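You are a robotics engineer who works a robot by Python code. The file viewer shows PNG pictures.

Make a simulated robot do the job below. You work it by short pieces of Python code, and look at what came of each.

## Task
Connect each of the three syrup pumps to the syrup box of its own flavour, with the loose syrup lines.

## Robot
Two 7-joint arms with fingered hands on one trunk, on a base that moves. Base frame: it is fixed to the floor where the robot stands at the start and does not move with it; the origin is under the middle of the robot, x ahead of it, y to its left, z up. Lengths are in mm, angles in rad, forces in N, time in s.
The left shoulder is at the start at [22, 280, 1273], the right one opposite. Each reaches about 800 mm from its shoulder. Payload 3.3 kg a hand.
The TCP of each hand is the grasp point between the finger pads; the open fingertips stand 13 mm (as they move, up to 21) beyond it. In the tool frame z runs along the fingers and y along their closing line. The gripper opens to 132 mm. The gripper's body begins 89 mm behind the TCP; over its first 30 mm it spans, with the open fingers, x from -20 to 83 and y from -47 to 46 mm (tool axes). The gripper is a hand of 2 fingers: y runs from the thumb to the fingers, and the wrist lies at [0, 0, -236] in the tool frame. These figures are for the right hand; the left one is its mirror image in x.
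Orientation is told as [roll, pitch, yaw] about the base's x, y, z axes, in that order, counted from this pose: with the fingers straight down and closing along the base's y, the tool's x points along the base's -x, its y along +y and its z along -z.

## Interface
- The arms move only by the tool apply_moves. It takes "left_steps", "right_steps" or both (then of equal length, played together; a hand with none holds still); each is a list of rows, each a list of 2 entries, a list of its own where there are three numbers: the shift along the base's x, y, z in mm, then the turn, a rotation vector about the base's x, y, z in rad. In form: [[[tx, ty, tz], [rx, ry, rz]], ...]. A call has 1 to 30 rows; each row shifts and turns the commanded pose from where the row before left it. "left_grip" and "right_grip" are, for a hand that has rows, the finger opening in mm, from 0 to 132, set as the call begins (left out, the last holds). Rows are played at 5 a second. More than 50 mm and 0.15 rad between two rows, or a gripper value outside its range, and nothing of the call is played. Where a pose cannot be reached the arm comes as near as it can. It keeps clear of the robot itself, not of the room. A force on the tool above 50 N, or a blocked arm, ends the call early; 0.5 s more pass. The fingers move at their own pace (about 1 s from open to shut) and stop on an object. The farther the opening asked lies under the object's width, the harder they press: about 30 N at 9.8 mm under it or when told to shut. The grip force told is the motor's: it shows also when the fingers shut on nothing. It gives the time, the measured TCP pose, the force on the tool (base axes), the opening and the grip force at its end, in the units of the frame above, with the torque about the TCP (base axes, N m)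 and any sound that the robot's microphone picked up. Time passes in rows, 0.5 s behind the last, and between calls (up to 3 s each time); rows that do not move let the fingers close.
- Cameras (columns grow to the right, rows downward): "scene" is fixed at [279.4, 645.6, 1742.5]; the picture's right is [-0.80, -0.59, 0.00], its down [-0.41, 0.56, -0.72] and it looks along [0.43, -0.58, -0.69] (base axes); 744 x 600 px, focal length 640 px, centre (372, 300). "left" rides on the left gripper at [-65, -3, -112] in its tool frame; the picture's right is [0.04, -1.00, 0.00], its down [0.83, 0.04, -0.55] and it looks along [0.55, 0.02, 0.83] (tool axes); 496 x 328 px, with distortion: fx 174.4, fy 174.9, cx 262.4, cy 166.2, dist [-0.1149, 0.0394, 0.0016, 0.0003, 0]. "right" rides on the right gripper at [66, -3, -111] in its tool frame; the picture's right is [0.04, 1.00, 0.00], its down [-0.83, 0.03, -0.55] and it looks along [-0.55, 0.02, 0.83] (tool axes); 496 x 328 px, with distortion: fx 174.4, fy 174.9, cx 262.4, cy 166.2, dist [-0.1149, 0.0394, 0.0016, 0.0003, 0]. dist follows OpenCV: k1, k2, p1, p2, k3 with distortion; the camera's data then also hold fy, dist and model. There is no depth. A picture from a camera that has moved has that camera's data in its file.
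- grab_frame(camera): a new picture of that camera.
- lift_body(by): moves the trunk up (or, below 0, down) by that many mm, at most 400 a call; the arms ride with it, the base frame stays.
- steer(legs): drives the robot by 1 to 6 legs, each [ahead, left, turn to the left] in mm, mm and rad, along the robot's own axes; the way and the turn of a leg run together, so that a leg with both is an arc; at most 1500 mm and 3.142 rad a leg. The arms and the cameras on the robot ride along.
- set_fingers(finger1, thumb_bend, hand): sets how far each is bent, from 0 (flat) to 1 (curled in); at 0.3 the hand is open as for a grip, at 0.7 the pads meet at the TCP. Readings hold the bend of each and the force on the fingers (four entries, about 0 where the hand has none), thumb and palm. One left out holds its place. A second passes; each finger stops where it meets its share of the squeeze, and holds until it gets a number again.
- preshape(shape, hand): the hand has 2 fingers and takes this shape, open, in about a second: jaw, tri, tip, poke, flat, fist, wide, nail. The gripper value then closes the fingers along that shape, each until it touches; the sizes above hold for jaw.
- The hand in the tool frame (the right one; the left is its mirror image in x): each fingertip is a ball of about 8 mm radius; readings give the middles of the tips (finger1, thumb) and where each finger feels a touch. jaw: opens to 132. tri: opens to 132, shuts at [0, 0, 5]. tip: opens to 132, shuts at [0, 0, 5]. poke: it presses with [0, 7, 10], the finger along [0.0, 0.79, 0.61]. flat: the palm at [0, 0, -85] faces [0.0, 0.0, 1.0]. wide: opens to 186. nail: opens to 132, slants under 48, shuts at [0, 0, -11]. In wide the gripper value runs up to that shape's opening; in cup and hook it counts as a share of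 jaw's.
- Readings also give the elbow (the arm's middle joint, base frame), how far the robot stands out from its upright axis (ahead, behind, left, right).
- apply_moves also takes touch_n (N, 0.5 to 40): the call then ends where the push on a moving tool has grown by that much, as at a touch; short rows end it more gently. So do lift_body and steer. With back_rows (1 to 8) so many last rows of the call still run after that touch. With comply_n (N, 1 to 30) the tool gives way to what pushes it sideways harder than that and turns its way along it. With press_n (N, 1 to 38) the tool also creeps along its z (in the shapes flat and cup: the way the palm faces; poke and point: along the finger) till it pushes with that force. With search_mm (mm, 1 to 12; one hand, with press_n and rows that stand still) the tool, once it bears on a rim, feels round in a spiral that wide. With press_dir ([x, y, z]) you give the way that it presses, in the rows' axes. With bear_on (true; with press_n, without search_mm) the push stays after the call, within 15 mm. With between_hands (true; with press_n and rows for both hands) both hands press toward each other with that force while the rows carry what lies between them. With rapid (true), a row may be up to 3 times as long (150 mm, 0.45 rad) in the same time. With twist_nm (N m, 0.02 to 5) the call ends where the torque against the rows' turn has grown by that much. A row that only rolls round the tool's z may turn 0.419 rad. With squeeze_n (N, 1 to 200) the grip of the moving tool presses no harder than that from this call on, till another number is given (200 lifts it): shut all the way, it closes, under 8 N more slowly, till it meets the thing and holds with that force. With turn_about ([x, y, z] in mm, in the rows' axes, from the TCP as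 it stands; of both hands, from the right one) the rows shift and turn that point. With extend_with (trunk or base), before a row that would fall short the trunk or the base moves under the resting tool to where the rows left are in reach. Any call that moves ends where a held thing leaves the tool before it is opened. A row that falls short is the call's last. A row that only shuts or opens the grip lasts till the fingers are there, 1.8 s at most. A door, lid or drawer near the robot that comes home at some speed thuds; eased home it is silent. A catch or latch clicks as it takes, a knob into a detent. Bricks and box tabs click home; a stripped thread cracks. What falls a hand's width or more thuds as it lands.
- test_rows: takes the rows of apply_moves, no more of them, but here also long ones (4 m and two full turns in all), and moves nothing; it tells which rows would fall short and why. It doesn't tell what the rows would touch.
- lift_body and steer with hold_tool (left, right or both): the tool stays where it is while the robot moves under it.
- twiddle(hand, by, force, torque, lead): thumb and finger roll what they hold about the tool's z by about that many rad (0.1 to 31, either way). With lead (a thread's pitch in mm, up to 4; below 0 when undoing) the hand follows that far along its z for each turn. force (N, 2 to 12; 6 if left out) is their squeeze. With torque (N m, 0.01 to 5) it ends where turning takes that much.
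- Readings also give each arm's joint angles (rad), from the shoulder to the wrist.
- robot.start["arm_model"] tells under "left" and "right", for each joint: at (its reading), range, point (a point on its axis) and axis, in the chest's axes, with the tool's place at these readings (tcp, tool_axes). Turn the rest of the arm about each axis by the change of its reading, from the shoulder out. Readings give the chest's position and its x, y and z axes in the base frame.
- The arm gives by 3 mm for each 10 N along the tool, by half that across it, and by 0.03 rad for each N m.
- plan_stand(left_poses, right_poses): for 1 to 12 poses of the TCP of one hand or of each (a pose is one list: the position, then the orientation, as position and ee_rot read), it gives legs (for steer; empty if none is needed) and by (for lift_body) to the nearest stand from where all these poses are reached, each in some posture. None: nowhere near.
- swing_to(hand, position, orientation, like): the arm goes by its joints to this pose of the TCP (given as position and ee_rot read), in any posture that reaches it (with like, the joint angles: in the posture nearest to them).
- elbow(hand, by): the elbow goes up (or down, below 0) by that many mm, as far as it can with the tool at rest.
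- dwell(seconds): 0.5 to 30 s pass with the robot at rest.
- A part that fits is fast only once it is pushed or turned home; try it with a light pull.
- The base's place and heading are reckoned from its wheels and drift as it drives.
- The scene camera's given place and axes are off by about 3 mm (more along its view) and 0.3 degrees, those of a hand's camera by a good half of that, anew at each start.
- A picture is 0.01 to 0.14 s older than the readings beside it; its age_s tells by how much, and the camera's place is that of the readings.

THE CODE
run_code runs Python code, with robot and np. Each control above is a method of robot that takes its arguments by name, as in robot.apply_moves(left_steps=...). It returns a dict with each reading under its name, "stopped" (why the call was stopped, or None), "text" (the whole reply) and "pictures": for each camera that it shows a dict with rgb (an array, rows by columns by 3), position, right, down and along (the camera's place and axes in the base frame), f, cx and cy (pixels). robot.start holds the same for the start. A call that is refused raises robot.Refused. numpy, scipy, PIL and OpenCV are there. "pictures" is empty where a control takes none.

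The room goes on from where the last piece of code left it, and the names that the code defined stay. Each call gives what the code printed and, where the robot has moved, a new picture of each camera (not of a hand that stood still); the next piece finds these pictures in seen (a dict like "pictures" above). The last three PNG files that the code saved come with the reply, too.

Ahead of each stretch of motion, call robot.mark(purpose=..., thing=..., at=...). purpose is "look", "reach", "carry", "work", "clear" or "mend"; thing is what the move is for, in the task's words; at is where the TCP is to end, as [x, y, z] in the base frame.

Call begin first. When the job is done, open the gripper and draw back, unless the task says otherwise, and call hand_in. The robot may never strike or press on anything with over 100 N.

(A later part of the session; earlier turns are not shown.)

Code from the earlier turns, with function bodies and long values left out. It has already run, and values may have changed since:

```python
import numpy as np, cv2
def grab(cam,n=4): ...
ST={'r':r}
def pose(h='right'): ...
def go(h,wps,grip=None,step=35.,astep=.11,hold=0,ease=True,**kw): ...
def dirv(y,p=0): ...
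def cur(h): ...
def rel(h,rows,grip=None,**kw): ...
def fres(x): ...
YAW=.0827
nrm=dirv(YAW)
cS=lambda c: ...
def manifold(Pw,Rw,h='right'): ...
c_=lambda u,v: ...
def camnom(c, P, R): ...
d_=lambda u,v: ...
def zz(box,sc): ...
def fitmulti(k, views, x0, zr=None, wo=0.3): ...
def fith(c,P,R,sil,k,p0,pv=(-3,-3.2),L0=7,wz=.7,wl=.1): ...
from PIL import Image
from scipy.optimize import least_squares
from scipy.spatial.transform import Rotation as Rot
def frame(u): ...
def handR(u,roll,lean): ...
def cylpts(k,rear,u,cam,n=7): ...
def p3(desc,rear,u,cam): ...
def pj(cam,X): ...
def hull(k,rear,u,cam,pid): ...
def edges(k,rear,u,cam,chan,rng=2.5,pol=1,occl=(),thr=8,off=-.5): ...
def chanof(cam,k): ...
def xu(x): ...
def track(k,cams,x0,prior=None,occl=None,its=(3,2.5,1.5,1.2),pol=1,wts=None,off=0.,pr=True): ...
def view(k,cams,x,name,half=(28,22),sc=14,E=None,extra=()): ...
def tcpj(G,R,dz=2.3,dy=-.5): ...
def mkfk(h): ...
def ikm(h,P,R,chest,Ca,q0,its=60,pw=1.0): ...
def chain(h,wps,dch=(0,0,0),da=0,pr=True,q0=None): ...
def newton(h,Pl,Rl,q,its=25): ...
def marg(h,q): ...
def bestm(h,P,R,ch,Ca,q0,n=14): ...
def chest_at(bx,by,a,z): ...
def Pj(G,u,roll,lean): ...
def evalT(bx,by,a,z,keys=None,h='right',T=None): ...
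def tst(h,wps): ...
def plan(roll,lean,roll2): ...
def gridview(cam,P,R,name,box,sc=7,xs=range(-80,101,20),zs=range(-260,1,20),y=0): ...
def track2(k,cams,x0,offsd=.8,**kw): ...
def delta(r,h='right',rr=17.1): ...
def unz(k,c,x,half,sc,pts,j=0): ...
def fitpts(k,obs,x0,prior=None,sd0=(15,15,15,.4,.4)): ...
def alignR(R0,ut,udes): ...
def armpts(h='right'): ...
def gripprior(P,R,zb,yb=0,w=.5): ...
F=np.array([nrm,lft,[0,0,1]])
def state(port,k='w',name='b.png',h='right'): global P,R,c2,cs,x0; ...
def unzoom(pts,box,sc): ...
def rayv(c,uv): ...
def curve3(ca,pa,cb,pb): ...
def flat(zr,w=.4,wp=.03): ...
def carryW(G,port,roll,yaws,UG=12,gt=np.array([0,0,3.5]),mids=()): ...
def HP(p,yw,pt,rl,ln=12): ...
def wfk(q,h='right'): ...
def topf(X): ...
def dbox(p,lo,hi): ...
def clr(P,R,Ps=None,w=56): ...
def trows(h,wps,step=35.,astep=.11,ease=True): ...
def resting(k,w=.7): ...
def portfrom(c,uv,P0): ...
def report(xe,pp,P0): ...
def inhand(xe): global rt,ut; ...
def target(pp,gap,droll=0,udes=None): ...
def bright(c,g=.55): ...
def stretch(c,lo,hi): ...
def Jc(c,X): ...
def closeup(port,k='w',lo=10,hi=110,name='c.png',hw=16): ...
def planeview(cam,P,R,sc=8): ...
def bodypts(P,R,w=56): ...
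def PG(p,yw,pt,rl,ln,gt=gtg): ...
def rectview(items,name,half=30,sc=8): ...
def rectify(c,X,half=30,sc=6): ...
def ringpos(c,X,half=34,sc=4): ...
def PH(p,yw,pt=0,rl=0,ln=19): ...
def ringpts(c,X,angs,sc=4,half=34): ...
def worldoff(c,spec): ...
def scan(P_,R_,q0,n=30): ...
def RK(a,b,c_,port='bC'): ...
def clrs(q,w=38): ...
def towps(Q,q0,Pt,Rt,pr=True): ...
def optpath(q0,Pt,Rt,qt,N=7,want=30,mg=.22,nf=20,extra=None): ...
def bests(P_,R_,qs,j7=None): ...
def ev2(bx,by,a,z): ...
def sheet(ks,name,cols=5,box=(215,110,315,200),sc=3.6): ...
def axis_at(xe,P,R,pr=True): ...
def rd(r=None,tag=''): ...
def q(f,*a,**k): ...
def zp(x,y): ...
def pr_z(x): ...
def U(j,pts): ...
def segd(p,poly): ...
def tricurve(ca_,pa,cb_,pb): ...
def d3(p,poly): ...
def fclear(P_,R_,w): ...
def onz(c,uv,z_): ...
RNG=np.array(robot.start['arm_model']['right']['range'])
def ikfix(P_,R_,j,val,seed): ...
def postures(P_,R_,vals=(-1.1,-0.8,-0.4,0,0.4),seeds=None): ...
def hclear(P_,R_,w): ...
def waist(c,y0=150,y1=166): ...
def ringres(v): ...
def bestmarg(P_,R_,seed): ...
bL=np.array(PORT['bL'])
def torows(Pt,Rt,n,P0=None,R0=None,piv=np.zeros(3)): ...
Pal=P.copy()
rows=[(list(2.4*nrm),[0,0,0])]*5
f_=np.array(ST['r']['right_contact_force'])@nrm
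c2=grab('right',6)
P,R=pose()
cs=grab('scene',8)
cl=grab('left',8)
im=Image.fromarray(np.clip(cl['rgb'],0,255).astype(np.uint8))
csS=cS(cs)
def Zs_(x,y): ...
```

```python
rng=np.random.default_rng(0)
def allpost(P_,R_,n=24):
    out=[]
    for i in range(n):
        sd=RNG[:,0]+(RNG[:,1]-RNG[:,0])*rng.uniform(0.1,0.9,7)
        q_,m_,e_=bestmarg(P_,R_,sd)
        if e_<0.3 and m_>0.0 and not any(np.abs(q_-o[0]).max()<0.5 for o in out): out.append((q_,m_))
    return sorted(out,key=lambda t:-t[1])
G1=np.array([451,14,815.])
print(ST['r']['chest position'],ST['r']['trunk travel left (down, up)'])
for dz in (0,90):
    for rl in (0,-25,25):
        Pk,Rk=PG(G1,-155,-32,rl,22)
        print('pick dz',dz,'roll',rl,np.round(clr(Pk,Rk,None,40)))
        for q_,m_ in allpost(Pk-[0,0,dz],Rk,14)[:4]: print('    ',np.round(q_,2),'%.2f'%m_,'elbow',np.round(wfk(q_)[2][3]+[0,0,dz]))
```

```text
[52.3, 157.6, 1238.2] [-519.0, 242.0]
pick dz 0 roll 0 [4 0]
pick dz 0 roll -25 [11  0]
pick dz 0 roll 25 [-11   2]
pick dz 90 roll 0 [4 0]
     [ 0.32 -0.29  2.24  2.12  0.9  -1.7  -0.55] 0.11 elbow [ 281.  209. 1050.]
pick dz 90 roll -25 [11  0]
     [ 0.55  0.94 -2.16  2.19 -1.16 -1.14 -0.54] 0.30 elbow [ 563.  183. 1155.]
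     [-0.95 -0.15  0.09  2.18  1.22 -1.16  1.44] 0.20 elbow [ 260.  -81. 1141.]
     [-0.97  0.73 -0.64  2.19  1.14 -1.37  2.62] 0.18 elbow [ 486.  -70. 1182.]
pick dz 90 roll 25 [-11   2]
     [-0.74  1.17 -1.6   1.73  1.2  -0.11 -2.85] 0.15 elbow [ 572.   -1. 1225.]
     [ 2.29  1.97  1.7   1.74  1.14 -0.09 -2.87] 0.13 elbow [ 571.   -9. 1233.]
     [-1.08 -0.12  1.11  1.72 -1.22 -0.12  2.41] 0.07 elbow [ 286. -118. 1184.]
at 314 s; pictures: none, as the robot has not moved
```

```python
qC=np.array([-0.97,0.73,-0.64,2.19,1.14,-1.37,2.62]); qA_=np.array([0.55,0.94,-2.16,2.19,-1.16,-1.14,-0.54]); qB=np.array([-0.71,1.28,-1.98,0.94,1.03,-0.32,1.72])
for dz in (90,130,170):
    for rl,ln in ((-25,22),(-15,22),(-25,15),(-35,22),(-10,30)):
        Pk,Rk=PG(G1,-155,-32,rl,ln)
        o=[bestmarg(Pk-[0,0,dz],Rk,sd) for sd in (qC,qA_)]
        print('pick',dz,rl,ln,np.round(clr(Pk,Rk,None,40)),[(np.round(a,2).tolist(),round(b,2),round(c_,1)) for a,b,c_ in o])
    for rl in (0,-12,12):
        Pb,Rb=PG(bL-7*nrm,np.degrees(YAW),0,rl,20)
        print('  bL',dz,rl,round(hclear(Pb,Rb,22)),[(np.round(a,2).tolist(),round(b,2)) for a,b in allpost(Pb-[0,0,dz],Rb,8)[:3]])
```

```text
pick 90 -25 22 [11  0] [([-0.97, 0.73, -0.64, 2.19, 1.14, -1.37, 2.62], np.float64(0.18), np.float64(0.0)), ([0.55, 0.94, -2.16, 2.19, -1.16, -1.14, -0.54], np.float64(0.3), np.float64(0.0))]
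pick 90 -15 22 [8 0] [([-1.2, -0.16, 0.4, 2.22, -0.06, -1.05, 2.43], np.float64(-0.05), np.float64(0.0)), ([0.8, 0.15, -3.18, 2.22, -0.56, -1.3, -0.0], np.float64(-0.62), np.float64(0.1))]
pick 90 -25 15 [11  0] [([-1.02, -0.13, -0.04, 2.16, 1.19, -0.96, 1.59], np.float64(0.13), np.float64(0.0)), ([0.64, 0.44, -2.55, 2.13, -1.51, -1.05, 0.33], np.float64(-0.05), np.float64(0.0))]
pick 90 -35 22 [14  1] [([-0.66, 0.86, -0.95, 2.13, 1.13, -1.67, 2.91], np.float64(0.1), np.float64(0.0)), ([0.71, 0.78, -2.28, 2.12, -1.27, -0.85, -0.28], np.float64(0.2), np.float64(0.0))]
pick 90 -10 30 [7 0] [([-0.92, -0.22, 1.01, 2.16, -1.28, -1.04, 3.04], np.float64(-0.04), np.float64(0.0)), ([0.14, 1.37, -2.12, 2.2, 0.47, -0.89, -2.29], np.float64(0.31), np.float64(0.0))]
  bL 90 0 25 [([2.36, 1.89, 1.29, 0.84, 1.02, -0.22, 1.76], np.float64(0.45)), ([-0.65, 0.5, 2.14, 0.79, -1.09, -0.95, -1.19], np.float64(0.38)), ([1.82, 2.52, -2.23, 1.0, -0.67, 0.13, -0.05], np.float64(0.04))]
  bL 90 -12 42 [([-1.1, 0.81, 0.79, 0.31, -0.86, 0.63, -0.34], np.float64(0.05))]
  bL 90 12 -2 [([2.21, 1.68, 1.74, 1.22, 0.62, -0.19, 1.46], np.float64(0.76)), ([-0.7, 0.38, 1.76, 1.12, -0.98, -0.89, -0.92], np.float64(0.45)), ([0.11, 0.76, 2.38, 1.14, 0.91, -1.06, 2.71], np.float64(0.18))]
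pick 130 -25 22 [11  0] [([-0.98, -0.01, 0.02, 2.02, 0.88, -1.14, 1.95], np.float64(0.17), np.float64(0.0)), ([0.39, 0.99, -2.0, 2.02, -0.87, -1.11, -0.96], np.float64(0.5), np.float64(0.0))]
pick 130 -15 22 [8 0] [([-1.13, -0.1, 0.31, 2.06, 0.08, -0.98, 2.39], np.float64(0.02), np.float64(0.0)), ([0.16, 1.14, -2.12, 2.05, 0.41, -1.15, -2.12], np.float64(0.45), np.float64(0.0))]
pick 130 -25 15 [11  0] [([-0.98, 0.01, -0.12, 1.97, 1.08, -0.96, 1.9], np.float64(0.17), np.float64(0.0)), ([0.49, 0.67, -2.22, 1.94, -1.32, -1.13, -0.26], np.float64(0.14), np.float64(0.0))]
pick 130 -35 22 [14  1] [([-0.74, 0.62, -0.68, 1.93, 1.1, -1.55, 2.66], np.float64(0.35), np.float64(0.0)), ([0.6, 0.78, -2.18, 1.92, -1.14, -0.84, -0.52], np.float64(0.32), np.float64(0.0))]
pick 130 -10 30 [7 0] [([-0.9, -0.26, 0.89, 2.01, -0.85, -1.04, 2.64], np.float64(0.14), np.float64(0.0)), ([0.18, 1.26, -2.12, 2.04, 0.35, -0.86, -2.14], np.float64(0.45), np.float64(0.0))]
  bL 130 0 25 [([-0.7, 0.53, 1.94, 0.6, -0.94, -0.71, -1.23], np.float64(0.45)), ([-0.7, 1.11, -1.92, 0.61, 0.93, -0.19, 1.87], np.float64(0.45))]
  bL 130 -12 42 [([-0.98, 0.8, 0.23, 0.3, -0.3, 0.83, 0.2], np.float64(0.17)), ([-0.98, 0.79, -0.21, 0.3, 0.3, 0.83, 0.83], np.float64(0.17))]
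  bL 130 12 -2 [([2.31, 1.8, 1.78, 1.08, 0.5, -0.13, 1.42], np.float64(0.66)), ([-0.34, 1.33, -2.08, 1.05, 0.62, -0.23, 1.62], np.float64(0.48)), ([-0.21, 0.39, 2.12, 1.12, -0.22, -1.16, -2.12], np.float64(0.45))]
pick 170 -25 22 [11  0] [([-0.92, -0.0, 0.05, 1.84, 0.67, -1.07, 2.16], np.float64(0.23), np.float64(0.0)), ([0.43, 0.89, -2.12, 1.84, -0.67, -1.02, -1.06], np.float64(0.45), np.float64(0.0))]
pick 170 -15 22 [8 0] [([-1.04, -0.05, 0.26, 1.88, 0.14, -0.9, 2.39], np.float64(0.11), np.float64(0.0)), ([0.21, 1.03, -2.12, 1.88, 0.18, -1.08, -1.87], np.float64(0.45), np.float64(0.0))]
pick 170 -25 15 [11  0] [([-0.85, 0.43, -0.55, 1.77, 0.99, -1.13, 2.59], np.float64(0.3), np.float64(0.0)), ([0.4, 0.72, -2.12, 1.77, -0.99, -1.13, -0.7], np.float64(0.45), np.float64(0.0))]
pick 170 -35 22 [14  1] [([-0.75, 0.34, -0.4, 1.72, 1.02, -1.37, 2.41], np.float64(0.4), np.float64(0.0)), ([0.5, 0.76, -2.09, 1.72, -1.02, -0.81, -0.73], np.float64(0.45), np.float64(0.0))]
pick 170 -10 30 [7 0] [([-0.95, -0.13, 0.65, 1.86, -0.53, -0.94, 2.57], np.float64(0.2), np.float64(0.0)), ([0.2, 1.14, -2.12, 1.87, 0.27, -0.81, -2.01], np.float64(0.45), np.float64(0.0))]
  bL 170 0 25 [([-0.55, 0.58, 2.19, 0.41, -0.6, -0.81, -1.78], np.float64(0.37)), ([2.53, 2.53, -1.03, 0.32, -0.65, -0.71, -1.69], np.float64(0.03))]
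  bL 170 -12 42 []
  bL 170 12 -2 [([-0.51, 0.39, 1.76, 0.84, -0.55, -0.8, -1.45], np.float64(0.64)), ([2.2, 2.56, -2.25, 0.82, -0.6, -0.24, -0.39], np.float64(0.01))]
at 314 s; pictures: none, as the robot has not moved
```

```python
P,R=pose()
W0=(P-38*R[:,2]-10*nrm,R)
W1=HP(np.array([770,125,1125.]),-4,0,30,8)
W2=HP(np.array([680,90,1095.]),-25,0,10,12)
print(trows('right',[W0,W1,W2])[:200],[np.round(clr(P_,R_,None,40)) for P_,R_ in (W0,W1,W2)])
robot.mark(purpose='clear',thing='white plug of the lemon syrup line',at=[float(v) for v in W2[0]])
q(rel,'right',[(list(1.2*nrm),[0,0,0]),([0,0,0],[0,0,0])],grip=40)
print(ST['r']['right_width'],ST['r']['right_contact_force'])
r=go('right',[W0,W1,W2])
if r['stopped'] is None:
    robot.mark(purpose='reach',thing='grey plug of the lemon syrup line',at=[451,14,820])
    ST['r']=robot.lift_body(by=120,hold_tool='right')
    print(ST['r']['stopped'],ST['r']['right_position'],ST['r']['right_joint angles'],ST['r']['chest position'])
```

```text
every row is in reach [array([18,  3]), array([80,  4]), array([102,   0])]
40.9 [-0.8, -0.5, 0.1]
t 317.5 stopped: None
  position [681.5, 89.9, 1096.4];  ee_rot [-0.179, -0.206, -0.4];  contact_force [0.0, -0.7, 0.0];  wrist_torque [-0.01, -0.01, 0.0];  width 40.4;  gripper_force 0.0;  fingertips [[0.6, 28.1, 6.0], [0.1, -27.4, 3.6]];  finger forces [0.0, 0.1, 0.0, 0.0, 0.0, 0.0];  bend [0.58, 0.58];  joint angles [0.471, 2.541, -0.918, 2.018, -1.229, 0.482, 1.696];
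None [681.6, 89.6, 1096.0] [0.52, 2.274, -1.157, 2.079, -1.087, 0.148, 1.848] [50.0, 152.9, 1354.4]
at 320 s; pictures: scene, right, left
```

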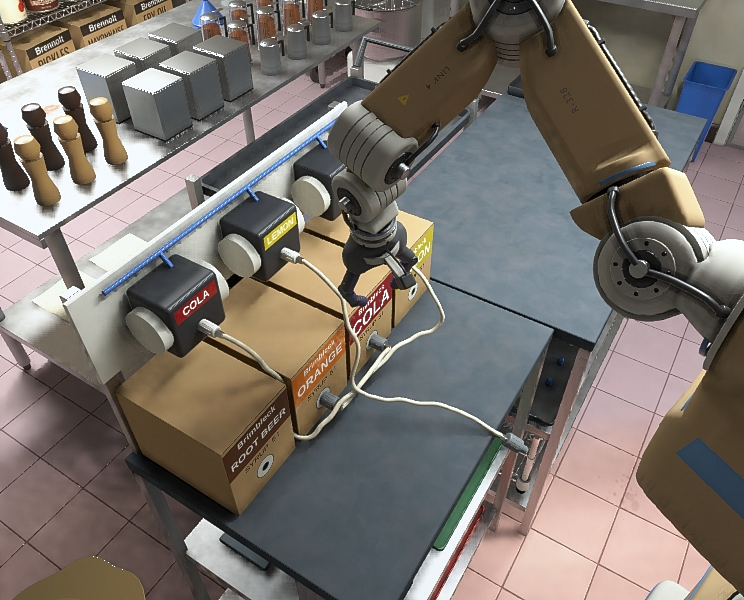

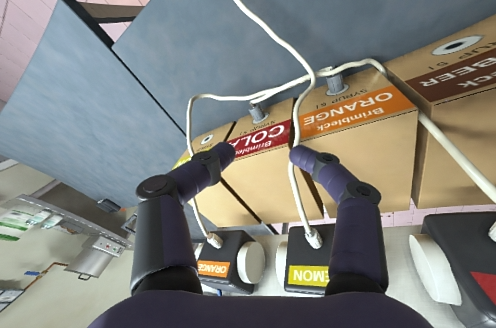

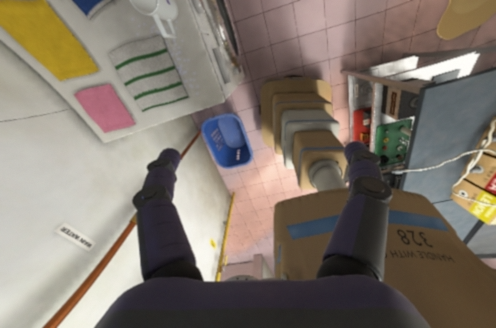

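```python
c2=grab('right',4); cs=grab('scene',6); csS=cS(cs); P,R=pose()
Lh=np.array([(238,3),(255,19),(275,35),(295,52),(310,72),(312,85),(298,103),(296,125),(296,145),(291,170),(297,195),(305,222)],float)
Ls=np.array([(302,261),(320,272),(335,289),(345,305),(352,325),(358,345),(358,365),(353,380),(362,391),(385,399),(400,398),(420,404),(440,404),(465,414),(496,433),(506,439)],float)
o=tricurve(c2,Lh,csS,Ls); print(np.round(o,0))
Image.fromarray(np.clip(cs['rgb'],0,255).astype(np.uint8)).crop((280,240,560,480)).resize((1400,1200),Image.BICUBIC).save('a.png')
qn=np.array(ST['r']['right_joint angles'])
for rl,ln in ((-25,22),(-32,22),(-30,16)):
    Pk,Rk=PG(G1,-155,-32,rl,ln)
    for back in (0,60):
        a,b,c_=bestmarg(Pk-back*Rk[:,2],Rk,qC); print(rl,ln,back,np.round(a,2),round(b,2),round(c_,1),np.round(wfk(a)[2][3]))
```

```text
[[ 568.   53.  874.  329.    3.]
 [ 594.   67.  868.  329.    2.]
 [ 624.   89.  876.  317.    0.]
 [ 656.  111.  878.  316.    0.]
 [ 689.  126.  893.  308.    0.]
 [ 702.  126.  915.  291.    0.]
 [ 711.  103.  944.  269.    0.]
 [ 721.   99.  987.  236.    0.]
 [ 732.   97. 1015.  219.    0.]
 [ 759.   84. 1030.  228.    0.]
 [ 777.   89. 1057.  222.    0.]
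 [ 812.   91. 1075.  241.    0.]]
-25 22 0 [-0.98 -0.01  0.    2.07  1.03 -1.17  1.8 ] 0.17 0.0 [ 293.  -96. 1169.]
-25 22 60 [-0.2   1.11 -1.7   2.34  1.13 -1.55  3.31] -0.31 0.1 [ 571.   56. 1203.]
-32 22 0 [-0.8   0.67 -0.69  2.02  1.12 -1.53  2.66] 0.34 0.0 [ 473.  -52. 1172.]
-32 22 60 [-0.35  1.01 -1.36  2.29  1.1  -1.75  3.18] -0.18 0.0 [ 552.   38. 1185.]
-30 16 0 [-0.4   0.88 -1.4   1.99  1.29 -1.57  3.02] -0.01 0.0 [ 522.   21. 1161.]
-30 16 60 [ 0.22  0.95 -2.16  2.27  1.11 -1.78  3.6 ] -0.6 0.0 [ 554.  121. 1166.]
at 320 s; pictures: a.png
```

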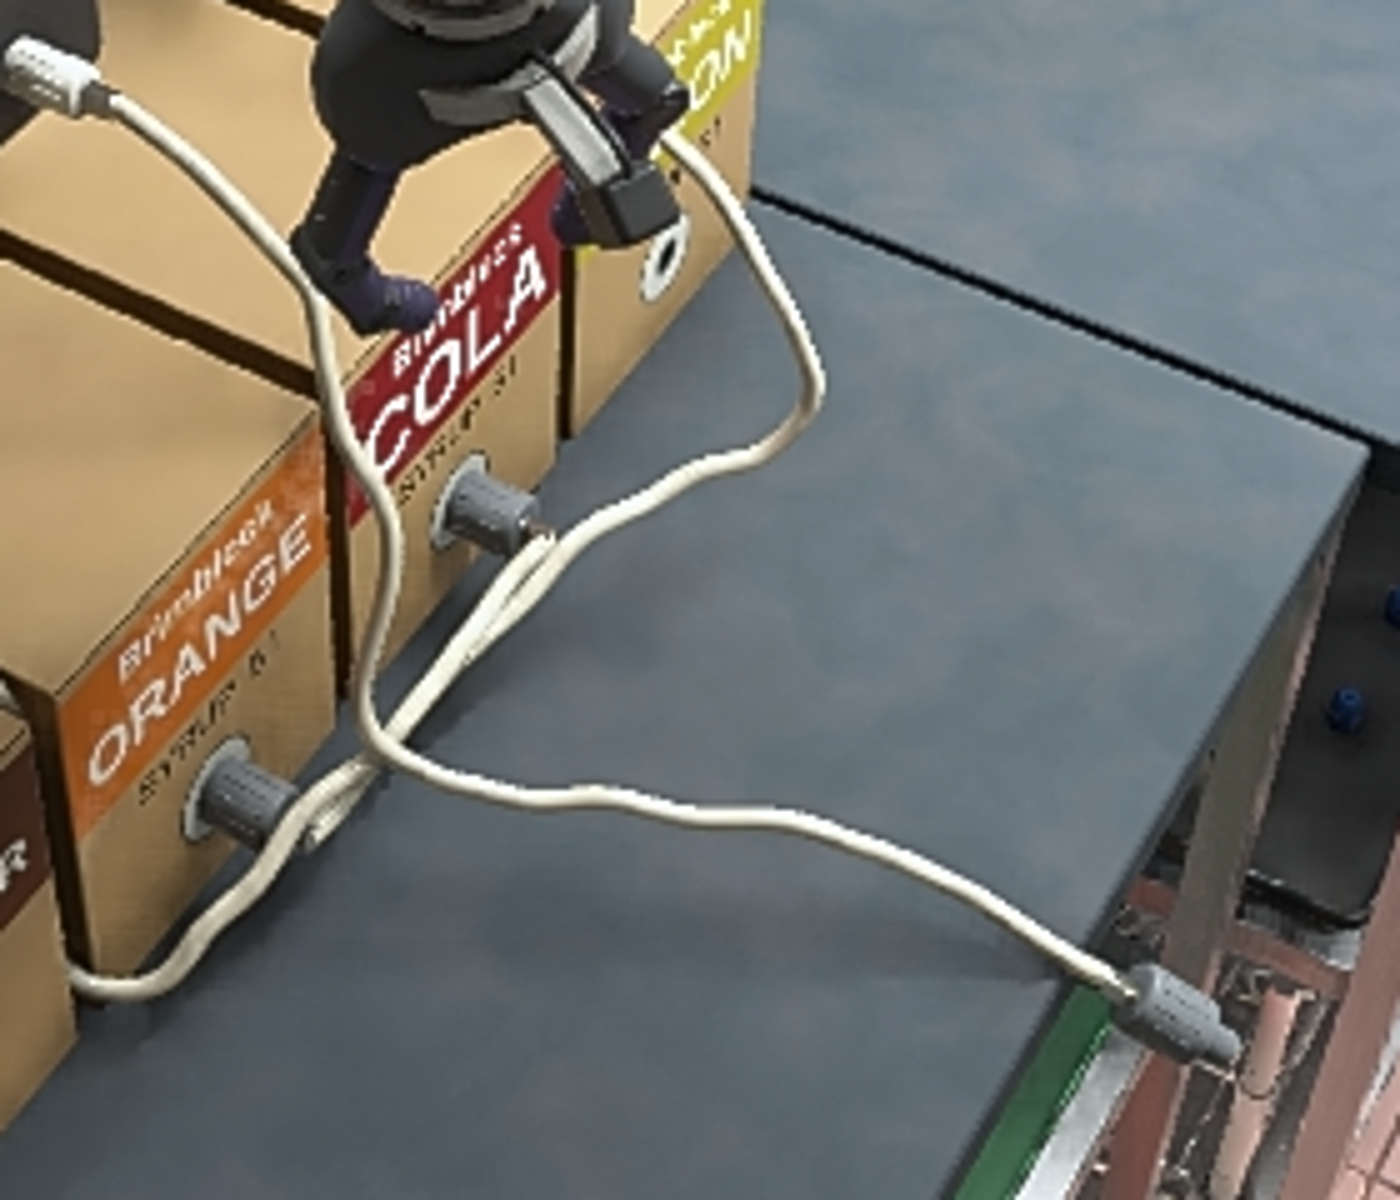

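```python
def bestnear(P_,R_,seeds):
    best=None
    for sd in seeds:
        def f(q_):
            p,Rm,_=wfk(q_); m=np.minimum(q_-RNG[:,0],RNG[:,1]-q_)
            return np.r_[(p-P_)/2,Rot.from_matrix(Rm@R_.T).as_rotvec()*100,np.maximum(0,0.4-m)*3.0,(q_-sd)*0.15]
        s=least_squares(f,sd); q_=s.x; m=np.min(np.minimum(q_-RNG[:,0],RNG[:,1]-q_))
        if best is None or m>best[1]: best=(q_,m)
    return best
u1=dirv(np.radians(-155),np.radians(-32))
qC2=np.array([-0.8,0.67,-0.69,2.02,1.12,-1.53,2.66]); qB2=np.array([-0.9,0.2,-0.3,2.1,1.1,-1.3,2.1])
for yw in (-155,-142):
  for rl,ln in ((-32,22),(-40,22),(-25,22)):
    Pk,Rk=PG(G1,yw,-32,rl,ln)
    s_=''
    for nm,dl_ in (('0',0*u1),('z30',-30*Rk[:,2]),('z55',-55*Rk[:,2]),('nose35',35*u1),('z30nose20',-30*Rk[:,2]+20*u1)):
        a,b=bestnear(Pk+dl_,Rk,[qC2,qB2]); s_+=' %s:%.2f'%(nm,b)
    print(yw,rl,ln,s_,np.round(a,2),np.round(Rk[:,2],2))
```

```text
-155 -32 22  0:0.34 z30:0.07 z55:-0.13 nose35:0.30 z30nose20:0.03 [-0.51  0.87 -1.2   2.1   1.2  -1.65  2.98] [ 0.3  -0.4  -0.87]
-155 -40 22  0:0.23 z30:0.06 z55:-0.06 nose35:0.20 z30nose20:0.03 [-0.44  0.8  -1.13  2.02  1.16 -1.83  2.98] [ 0.31 -0.52 -0.8 ]
-155 -25 22  0:0.18 z30:0.19 z55:-0.20 nose35:0.18 z30nose20:0.20 [-0.94 -0.19  0.03  2.15  1.27 -1.09  1.41] [ 0.28 -0.3  -0.91]
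-142 -32 22  0:0.22 z30:0.07 z55:-0.06 nose35:0.22 z30nose20:0.11 [-0.9  -0.29  0.    2.09  1.33 -0.88  1.19] [ 0.38 -0.33 -0.87]
-142 -40 22  0:0.09 z30:-0.11 z55:-0.25 nose35:0.11 z30nose20:-0.04 [-0.72 -0.44  0.15  2.    1.44 -0.72  1.  ] [ 0.41 -0.43 -0.8 ]
-142 -25 22  0:0.30 z30:0.09 z55:0.13 nose35:0.26 z30nose20:0.07 [-1.08 -0.03 -0.15  2.15  1.13 -0.99  1.6 ] [ 0.34 -0.23 -0.91]
at 320 s; pictures: none, as the robot has not moved
```

```python
for ln in (22,30,38,46):
    s_=''
    for rl in (-15,-25,-35,-45):
        Pk,Rk=PG(G1,-152,-32,rl,ln)
        a,b=bestnear(Pk,Rk,[qC2,qB2]); a2,b2=bestnear(Pk-45*Rk[:,2],Rk,[a])
        s_+=' | rl%d %.2f/%.2f j7 %.1f clr %d'%(rl,b,b2,a[6],clr(Pk,Rk,None,44)[0])
    print(ln,s_)
```

```text
22  | rl-15 -0.00/-0.10 j7 2.3 clr 6 | rl-25 0.16/0.03 j7 1.8 clr 10 | rl-35 0.25/-0.09 j7 2.7 clr 14 | rl-45 0.17/-0.03 j7 2.8 clr 12
30  | rl-15 0.17/-0.41 j7 2.7 clr 6 | rl-25 0.25/0.12 j7 1.6 clr 10 | rl-35 0.29/0.24 j7 2.3 clr 14 | rl-45 0.22/0.04 j7 2.6 clr 11
38  | rl-15 0.03/0.24 j7 0.6 clr 7 | rl-25 0.32/0.23 j7 1.4 clr 10 | rl-35 0.32/0.20 j7 2.0 clr 13 | rl-45 0.23/0.05 j7 2.6 clr 7
46  | rl-15 0.23/0.12 j7 0.9 clr 7 | rl-25 0.28/0.14 j7 1.4 clr 10 | rl-35 0.25/0.08 j7 2.0 clr 9 | rl-45 0.17/-0.00 j7 2.5 clr 0
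at 320 s; pictures: none, as the robot has not moved
```

```python
HL=np.array([(829,92,1078),(777,89,1057),(732,97,1015),(711,103,944),(702,126,915),(689,126,893),(656,111,878),(624,89,876),(570,55,865),(520,35,845),(481,22,826),(461,19,822),(427,2,796)],float)
def dpoly(Ps,poly):
    a=poly[:-1]; b=poly[1:]; ab=b-a
    t=np.clip(np.einsum('nkj,kj->nk',Ps[:,None,:]-a[None],ab)/(ab**2).sum(1),0,1)
    return np.linalg.norm(a[None]+t[...,None]*ab[None]-Ps[:,None,:],axis=2).min(1)
BP=bodypts(np.zeros(3),np.eye(3),46); BPp=np.array([p for p,_ in BP]); BPr=np.array([r_ for _,r_ in BP])
def myopt(q0,q1,N=7,polys=(HL,),want=25,wpos=0.004,extra=None):
    Q0=np.array([q0+(q1-q0)*t for t in np.linspace(0,1,N+2)[1:-1]])
    def f(z):
        Q=np.vstack([q0,z.reshape(N,7),q1]); out=[np.diff(Q,axis=0).ravel()*1.0,np.diff(Q,2,axis=0).ravel()*1.5]
        Ps=[];Rs=[]
        for q_ in Q:
            p,Rm,_=wfk(q_); Ps.append(p); Rs.append(Rm)
        Ps=np.array(Ps); out.append(np.diff(Ps,axis=0).ravel()*wpos); out.append(np.diff(Ps,2,axis=0).ravel()*wpos*1.5)
        out.append(np.concatenate([Rot.from_matrix(Rs[i+1]@Rs[i].T).as_rotvec() for i in range(N+1)])*0.8)
        for i in range(1,N+1):
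            m=np.minimum(Q[i]-RNG[:,0],RNG[:,1]-Q[i]); out.append(np.maximum(0,0.25-m)*8)
            pts=Ps[i]+BPp@Rs[i].T
            for pl in polys: out.append(np.maximum(0,want-(dpoly(pts,pl)-BPr-5))*0.06)
            out.append(np.maximum(0,850-(pts[:,2]-BPr))*0.05)
            if extra: out.append(np.atleast_1d(extra(Ps[i],Rs[i],i/(N+1))))
        return np.concatenate(out)
    s=least_squares(f,Q0.ravel(),max_nfev=25)
    return np.vstack([q0,s.x.reshape(N,7),q1])
def q2wps(Q,Pt,Rt):
    P0_,R0_=pose(); e0=P0_-wfk(Q[0])[0]; e1=Pt-wfk(Q[-1])[0]; out=[]
    for i,q_ in enumerate(Q[1:-1],1):
        p,Rm,_=wfk(q_); t=i/(len(Q)-1); out.append((p+e0*(1-t)+e1*t,Rm))
    return out+[(Pt,Rt)]
RLk,LNk=-33,29
Pk,Rk=PG(G1,-153,-32,RLk,LNk); Pv=Pk-52*Rk[:,2]
q1,m1=bestnear(Pv,Rk,[qC2,qB2]); print(np.round(q1,2),m1)
Q=myopt(qn,q1)
wps=q2wps(Q,Pv,Rk)
for q_,(P_,R_) in zip(Q[1:],wps): print(np.round(q_,2),np.round(P_),np.round(R_[:,2],2),round(np.degrees(np.arctan2(-R_[1,0],-R_[0,0]))),np.round(clr(P_,R_,None,46)),round((dpoly(P_+BPp@R_.T,HL)-BPr-5).min()))
print(trows('right',wps)[:400]); print(trows('right',wps+[(Pk,Rk)])[:400])
```

```text
[-0.8   0.79 -0.64  2.25  1.1  -1.74  2.67] 0.26369646150519466
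[ 0.29  2.16 -1.21  2.16 -0.81 -0.12  2.06] [ 673.  105. 1033.] [ 0.2  -0.22 -0.96] -25 [59  0] 44
[ 0.06  2.03 -1.24  2.21 -0.52 -0.4   2.24] [656. 117. 979.] [ 0.27 -0.14 -0.95] -33 [56  2] 47
[-0.16  1.89 -1.23  2.24 -0.24 -0.7   2.39] [633. 123. 936.] [ 0.34 -0.05 -0.94] -46 [74  2] 38
[-0.35  1.71 -1.18  2.25  0.04 -0.99  2.5 ] [606. 124. 906.] [ 0.42  0.01 -0.91] -63 [60  1] 29
[-0.51  1.5  -1.08  2.26  0.31 -1.25  2.57] [575. 116. 888.] [ 0.49 -0.02 -0.87] -84 [39  1] 30
[-0.63  1.27 -0.95  2.27  0.58 -1.47  2.62] [540.  98. 880.] [ 0.5  -0.13 -0.85] -109 [30  1] 25
[-0.73  1.05 -0.79  2.27  0.85 -1.64  2.65] [497.  70. 875.] [ 0.4  -0.31 -0.86] -138 [26  1] 28
[-0.8   0.79 -0.64  2.25  1.1  -1.74  2.67] [440.  39. 865.] [ 0.2  -0.43 -0.88] -168 [32  1] 43
every row is in reach
every row is in reach
at 320 s; pictures: scene
```

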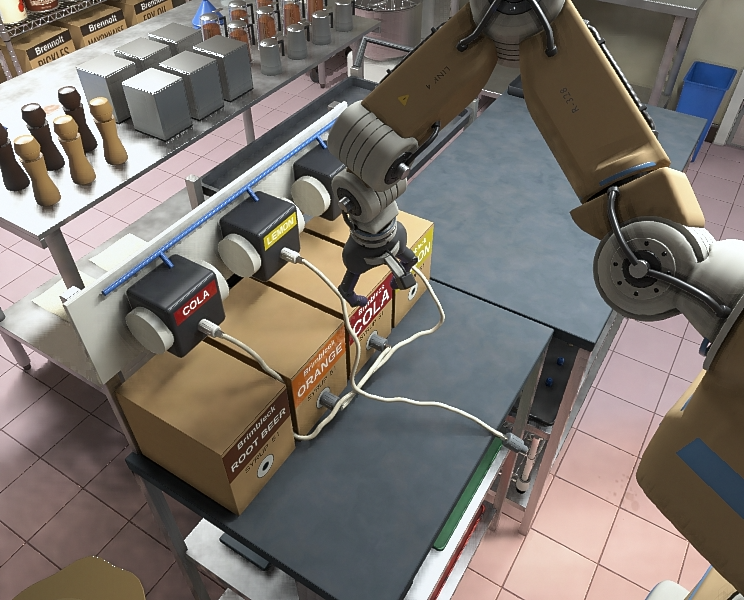

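```python
robot.mark(purpose='reach',thing='grey plug of the lemon syrup line',at=[float(v) for v in Pk])
r=go('right',wps,grip=46,step=32,astep=0.12)
c2=grab('right',6); cs=grab('scene',4); P,R=pose()
x0=np.r_[461.5,19,822,np.radians(-155),np.radians(-32)]
view('g',[c2,cS(cs)],x0,'b.png',half=(42,36),sc=9)
```

```text
t 326.6 stopped: None
  position [438.2, 39.0, 864.2];  ee_rot [0.492, 0.122, -2.943];  contact_force [0.4, 0.3, -0.9];  wrist_torque [0.03, -0.02, 0.02];  width 46.5;  gripper_force 0.0;  fingertips [[-0.2, 30.7, 5.1], [-0.1, -31.0, 3.8]];  finger forces [0.1, 0.0, 0.0, 0.0, 0.1, 0.0];  bend [0.56, 0.56];  joint angles [-0.915, 0.658, -0.412, 2.243, 0.831, -1.719, 2.728];
at 327 s; pictures: scene, right, b.png
```

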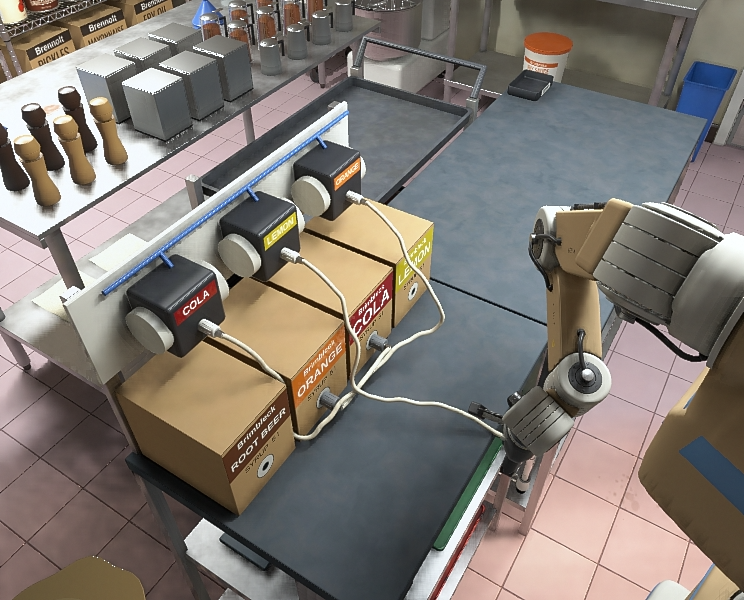

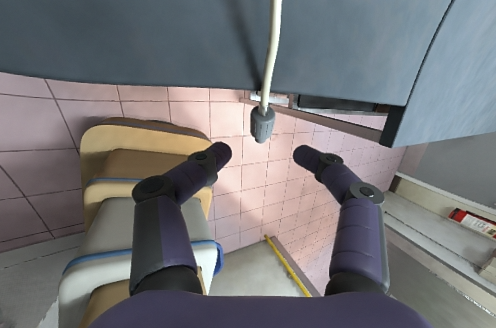

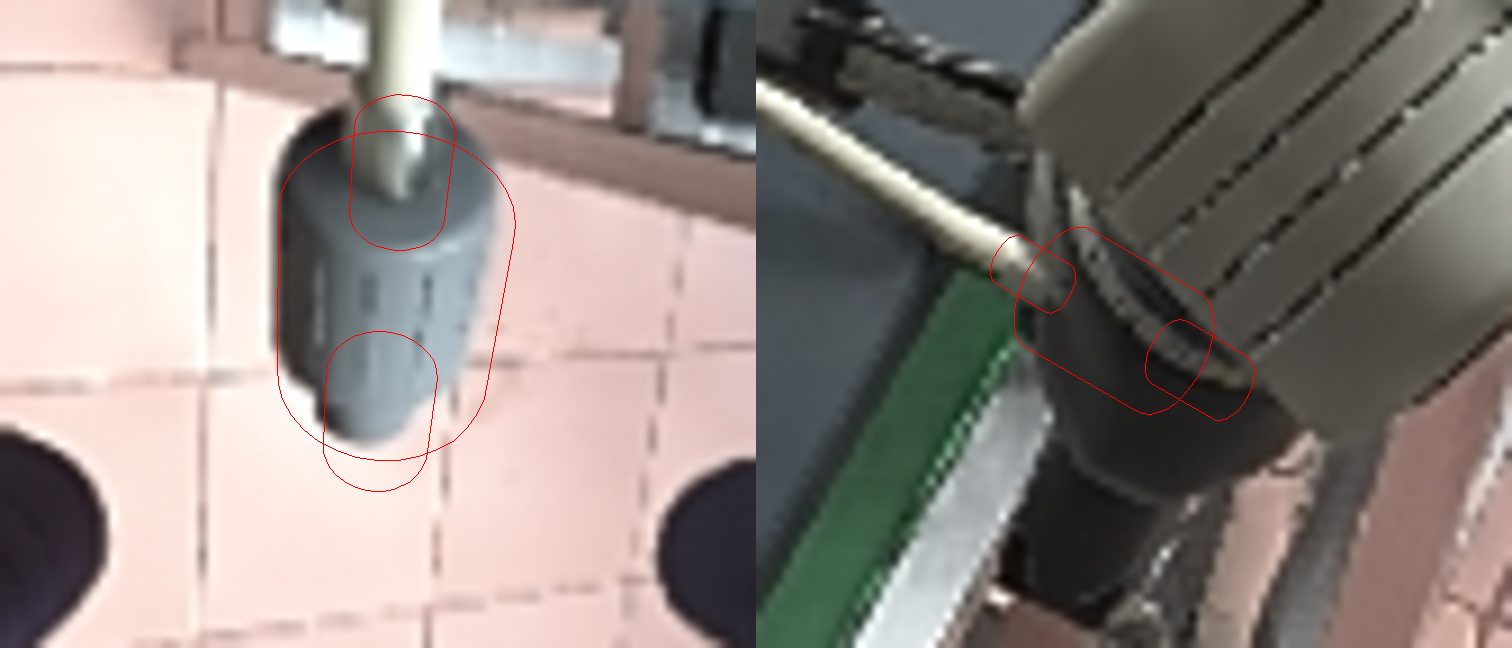

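```python
xv=x0.copy(); half=(42,36); sc=9
ob=[(c2,0,unz('g',c2,xv,half,sc,[(276,180),(272,250),(272,320),(280,365),(305,392),(290,140),(325,112),(497,185),(488,260),(468,340),(455,375),(425,405),(470,130)],0),1),
    (c2,1,unz('g',c2,xv,half,sc,[(317,412),(335,435),(362,442),(392,437),(412,418)],0),1)]
xa=fitpts('g',ob,x0,None,sd0=(60,60,60,0.6,0.6)); axis_at(xa,P,R)
xb,E=track('g',[c2],xa,pol=-1); axis_at(xb,P,R)
view('g',[c2,csS],xa,'b.png',half=(26,24),sc=15)
```

```text
rear [463.8  15.2 812.1] yaw,pitch [-154.7  -34.1] sd [0.3 0.8 1.5 0.9 1. ] res px [ 0.1 -0.1  0.  -0.1 -0.1  0.1 -0.   0.2 -0.1  0.3  0.3 -0.1 -0.3  0.1 -0.   0.1 -0.  -0.2]
u=-16.3 axis in tool [27.99  0.08 53.07] ut [-0.87 -0.04  0.5 ]
rear [463.5  14.2 810.1] yaw,pitch [-155.4  -33.3] sd [0.35 0.67 1.23] [0.81 0.9 ] n [29] rms 0.19
u=-17.0 axis in tool [28.02  0.02 55.07] ut [-0.87 -0.04  0.48]
at 327 s; pictures: b.png
```

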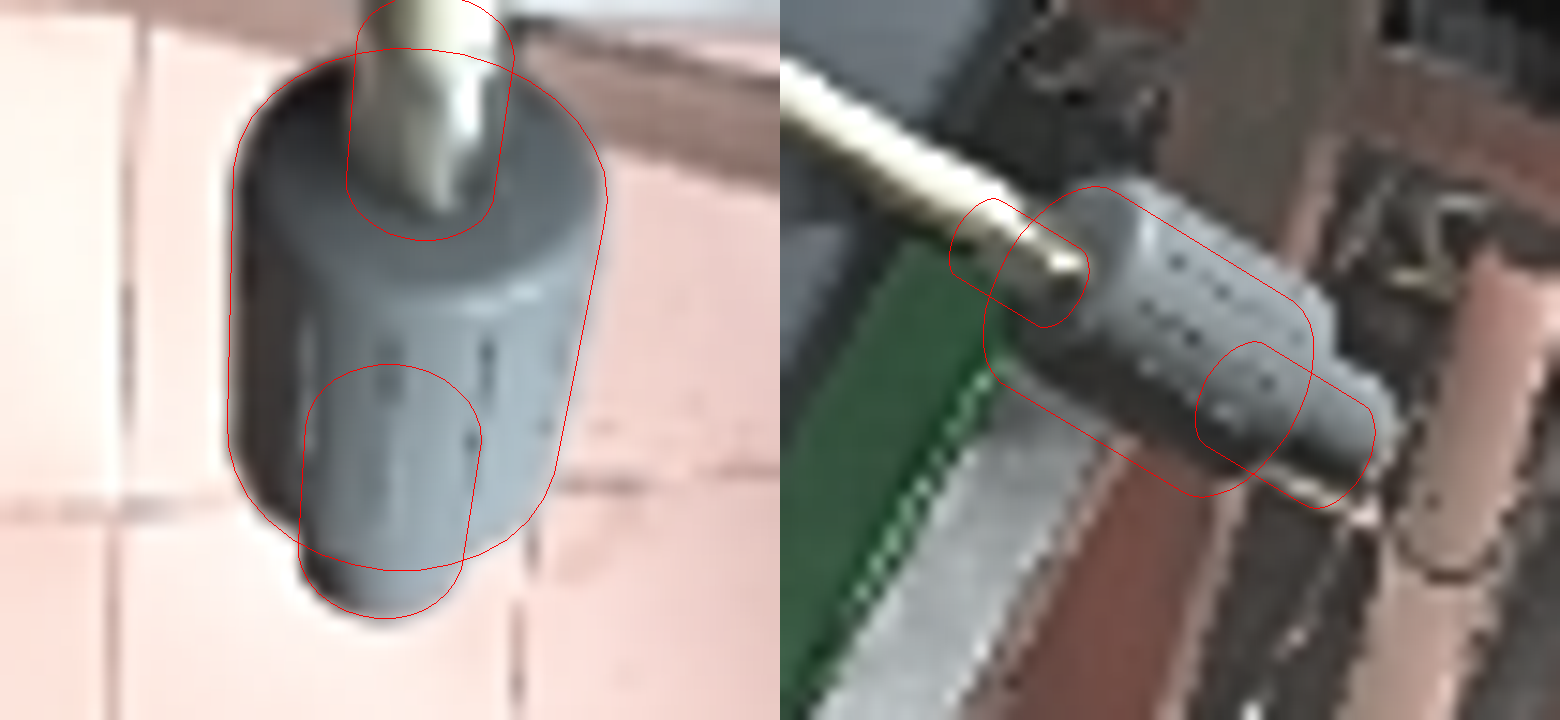

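```python
xG=(xa+xb)/2; rear,u=xu(xG); G1=rear+12.5*u
gtool=R.T@(G1-P); print(gtool)
Pk,Rk=PG(G1,np.degrees(xG[3]),np.degrees(xG[4]),RLk,LNk,gt=np.array([0.2,0,5.5]))
print(np.round(clr(Pk,Rk,None,40),1),np.round(np.degrees(Rot.from_matrix(Rk@R.T).as_rotvec()),1),trows('right',[(Pk,Rk)],step=15)[:200])
rows=torows(Pk,Rk,5)
q(rel,'right',rows,grip=40)
r=ST['r']; print(r['stopped'],{k_:r.get('right_'+k_) for k_ in ['position','width','fingertips','touch','contact_force','joint angles']})
cv3=c2; c2=grab('right',6); P,R=pose()
xb,E=track('g',[c2],xG,pol=-1,its=(4,3,2,1.2)); axis_at(xb,P,R)
view('g',[c2],xb,'b.png',half=(44,32),sc=13,E=E)
```

```text
[ 2.64 -1.17 68.38]
[11  0] [ 1.2 -1.3 -1.8] every row is in reach
None {'position': [453.0, 14.0, 809.3], 'width': 39.6, 'fingertips': [[0.2, 28.5, 5.3], [-0.1, -29.7, 4.9]], 'touch': None, 'contact_force': [0.5, -0.6, 0.1], 'joint angles': [-0.922, 0.265, -0.122, 1.972, 0.866, -1.45, 2.295]}
rear [462.6  12.4 811.6] yaw,pitch [-155.8  -33.2] sd [0.21 0.32 0.57] [0.64 0.66] n [25] rms 0.14
u=10.1 axis in tool [0.54 3.24 5.42] ut [-0.88 -0.    0.47]
at 329 s; pictures: scene, right, b.png
```

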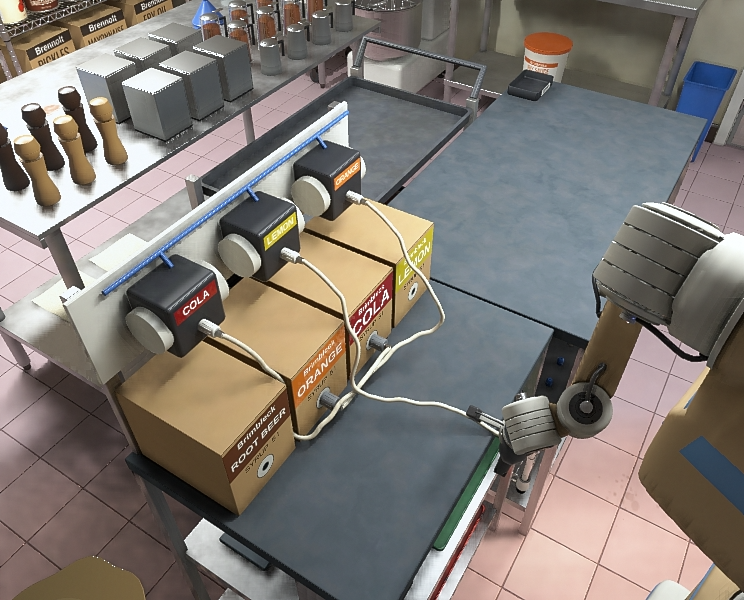

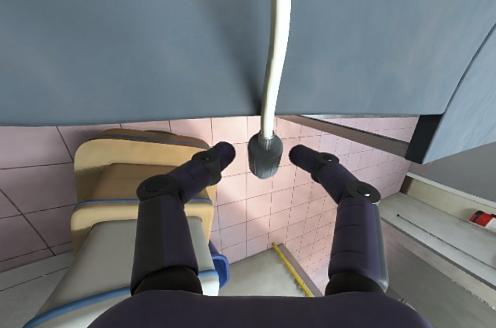

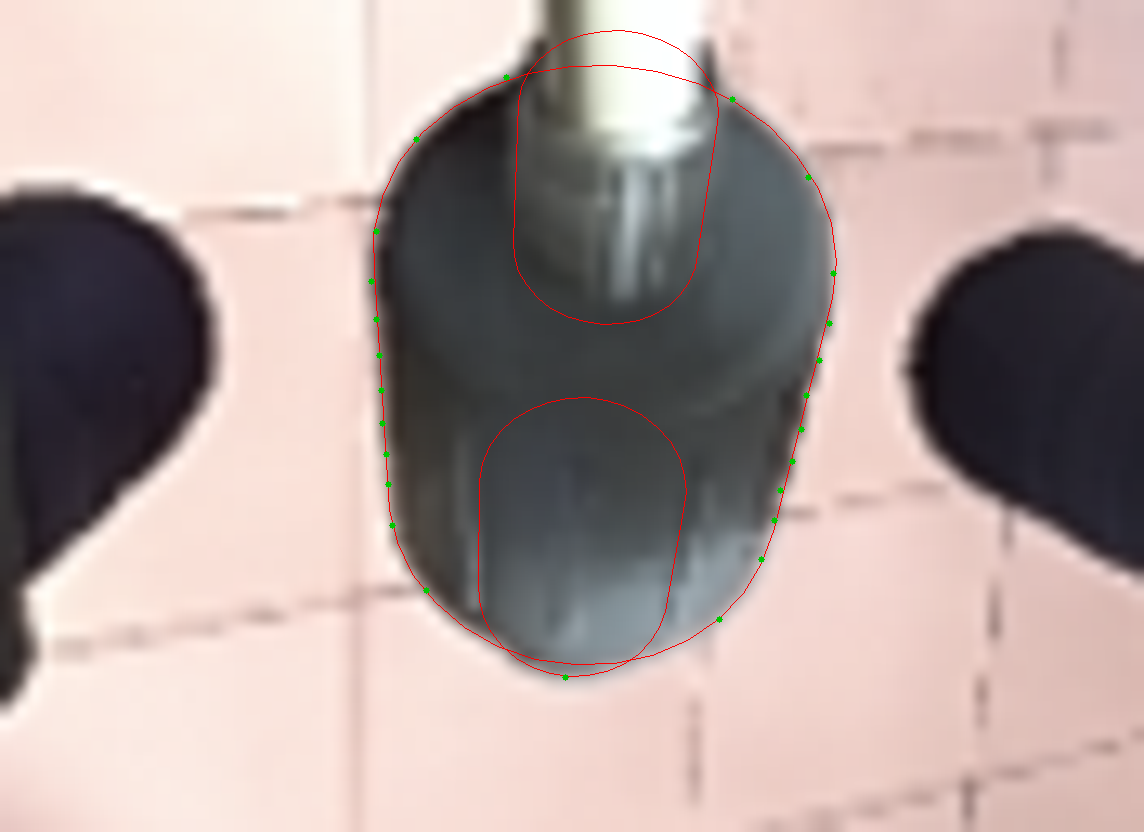

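```python
s_,g_,ut_=axis_at(xb,P,R,False)
nt=np.cross(ut_,[0,1,0]); nt/=np.linalg.norm(nt); nt*=np.sign(nt[2])
dn=(g_-np.array([0.2,0,4.85]))@nt
sh=R@(ut_*(12.3-s_)+np.array([0,g_[1]-0.1,0])+nt*(dn+1.0)); print(np.round(sh,1),dn)
q(rel,'right',[(list(sh/2),[0,0,0])]*2)
c2=grab('right',4); P,R=pose()
xb,E=track('g',[c2],xb,pol=-1,its=(4,3,2,1.2)); s_,g_,ut_=axis_at(xb,P,R)
if abs(g_[1])<2 and 2.3<g_[2]<5.2:
    q(rel,'right',[([0,0,0],[0,0,0])],grip=0,squeeze_n=26); rd(tag='closed')
    for i in range(2):
        ST['r']=robot.dwell(seconds=0.5); rd(tag='hold')
    c2=grab('right',4); P,R=pose()
    xb,E=track('g',[c2],xb,pol=-1,prior=gripprior(P,R,4,0,0.3)); axis_at(xb,P,R)
view('g',[c2],xb,'b.png',half=(44,32),sc=13,E=E)
```

```text
[-0.4 -4.  -1. ] 0.6670649309989699
rear [462.8  13.5 811.7] yaw,pitch [-155.6  -33.8] sd [0.22 0.27 0.53] [0.54 0.61] n [27] rms 0.12
u=13.0 axis in tool [-0.32 -0.82  3.81] ut [-0.88 -0.01  0.48]
closed t=331.1 P=[452.5, 9.8, 808.2] w=21.0 gf=25.9 ff=[23.8, 24.0] F=[0.9, -0.4, 0.5] tips=[[-0.4, 18.7, 4.0], [-0.1, -16.4, 3.7]] touch=[[-0.7, 13.3, 3.8], [-0.2, -10.6, 3.1]] delta (array([-0.5, -1.4]), array([-0.8, -0.2]))
hold t=331.6 P=[452.4, 9.8, 808.2] w=21.0 gf=25.7 ff=[23.7, 23.9] F=[1.0, -0.5, 0.3] tips=[[-0.4, 18.7, 4.0], [-0.1, -16.4, 3.7]] touch=[[0.1, 13.4, 3.9], [-1.2, -11.1, 3.1]] delta (array([-0.3, -1.5]), array([ 1.3, -2.8]))
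hold t=332.1 P=[452.5, 9.8, 808.2] w=21.0 gf=25.9 ff=[23.7, 23.9] F=[0.2, -0.1, 0.0] tips=[[-0.4, 18.7, 4.0], [-0.1, -16.4, 3.7]] touch=[[-0.2, 13.0, 3.8], [-0.2, -9.9, 3.0]] delta (array([-0.5, -1.5]), array([ 0.5, -0.2]))
rear [463.   11.4 810.7] yaw,pitch [-157.4  -28.3] sd [0.26 0.25 0.39] [0.54 0.49] n [20] rms 0.28
u=12.0 axis in tool [-0.07  0.84  4.05] ut [-0.92  0.02  0.4 ]
at 332 s; pictures: scene, right, b.png
```

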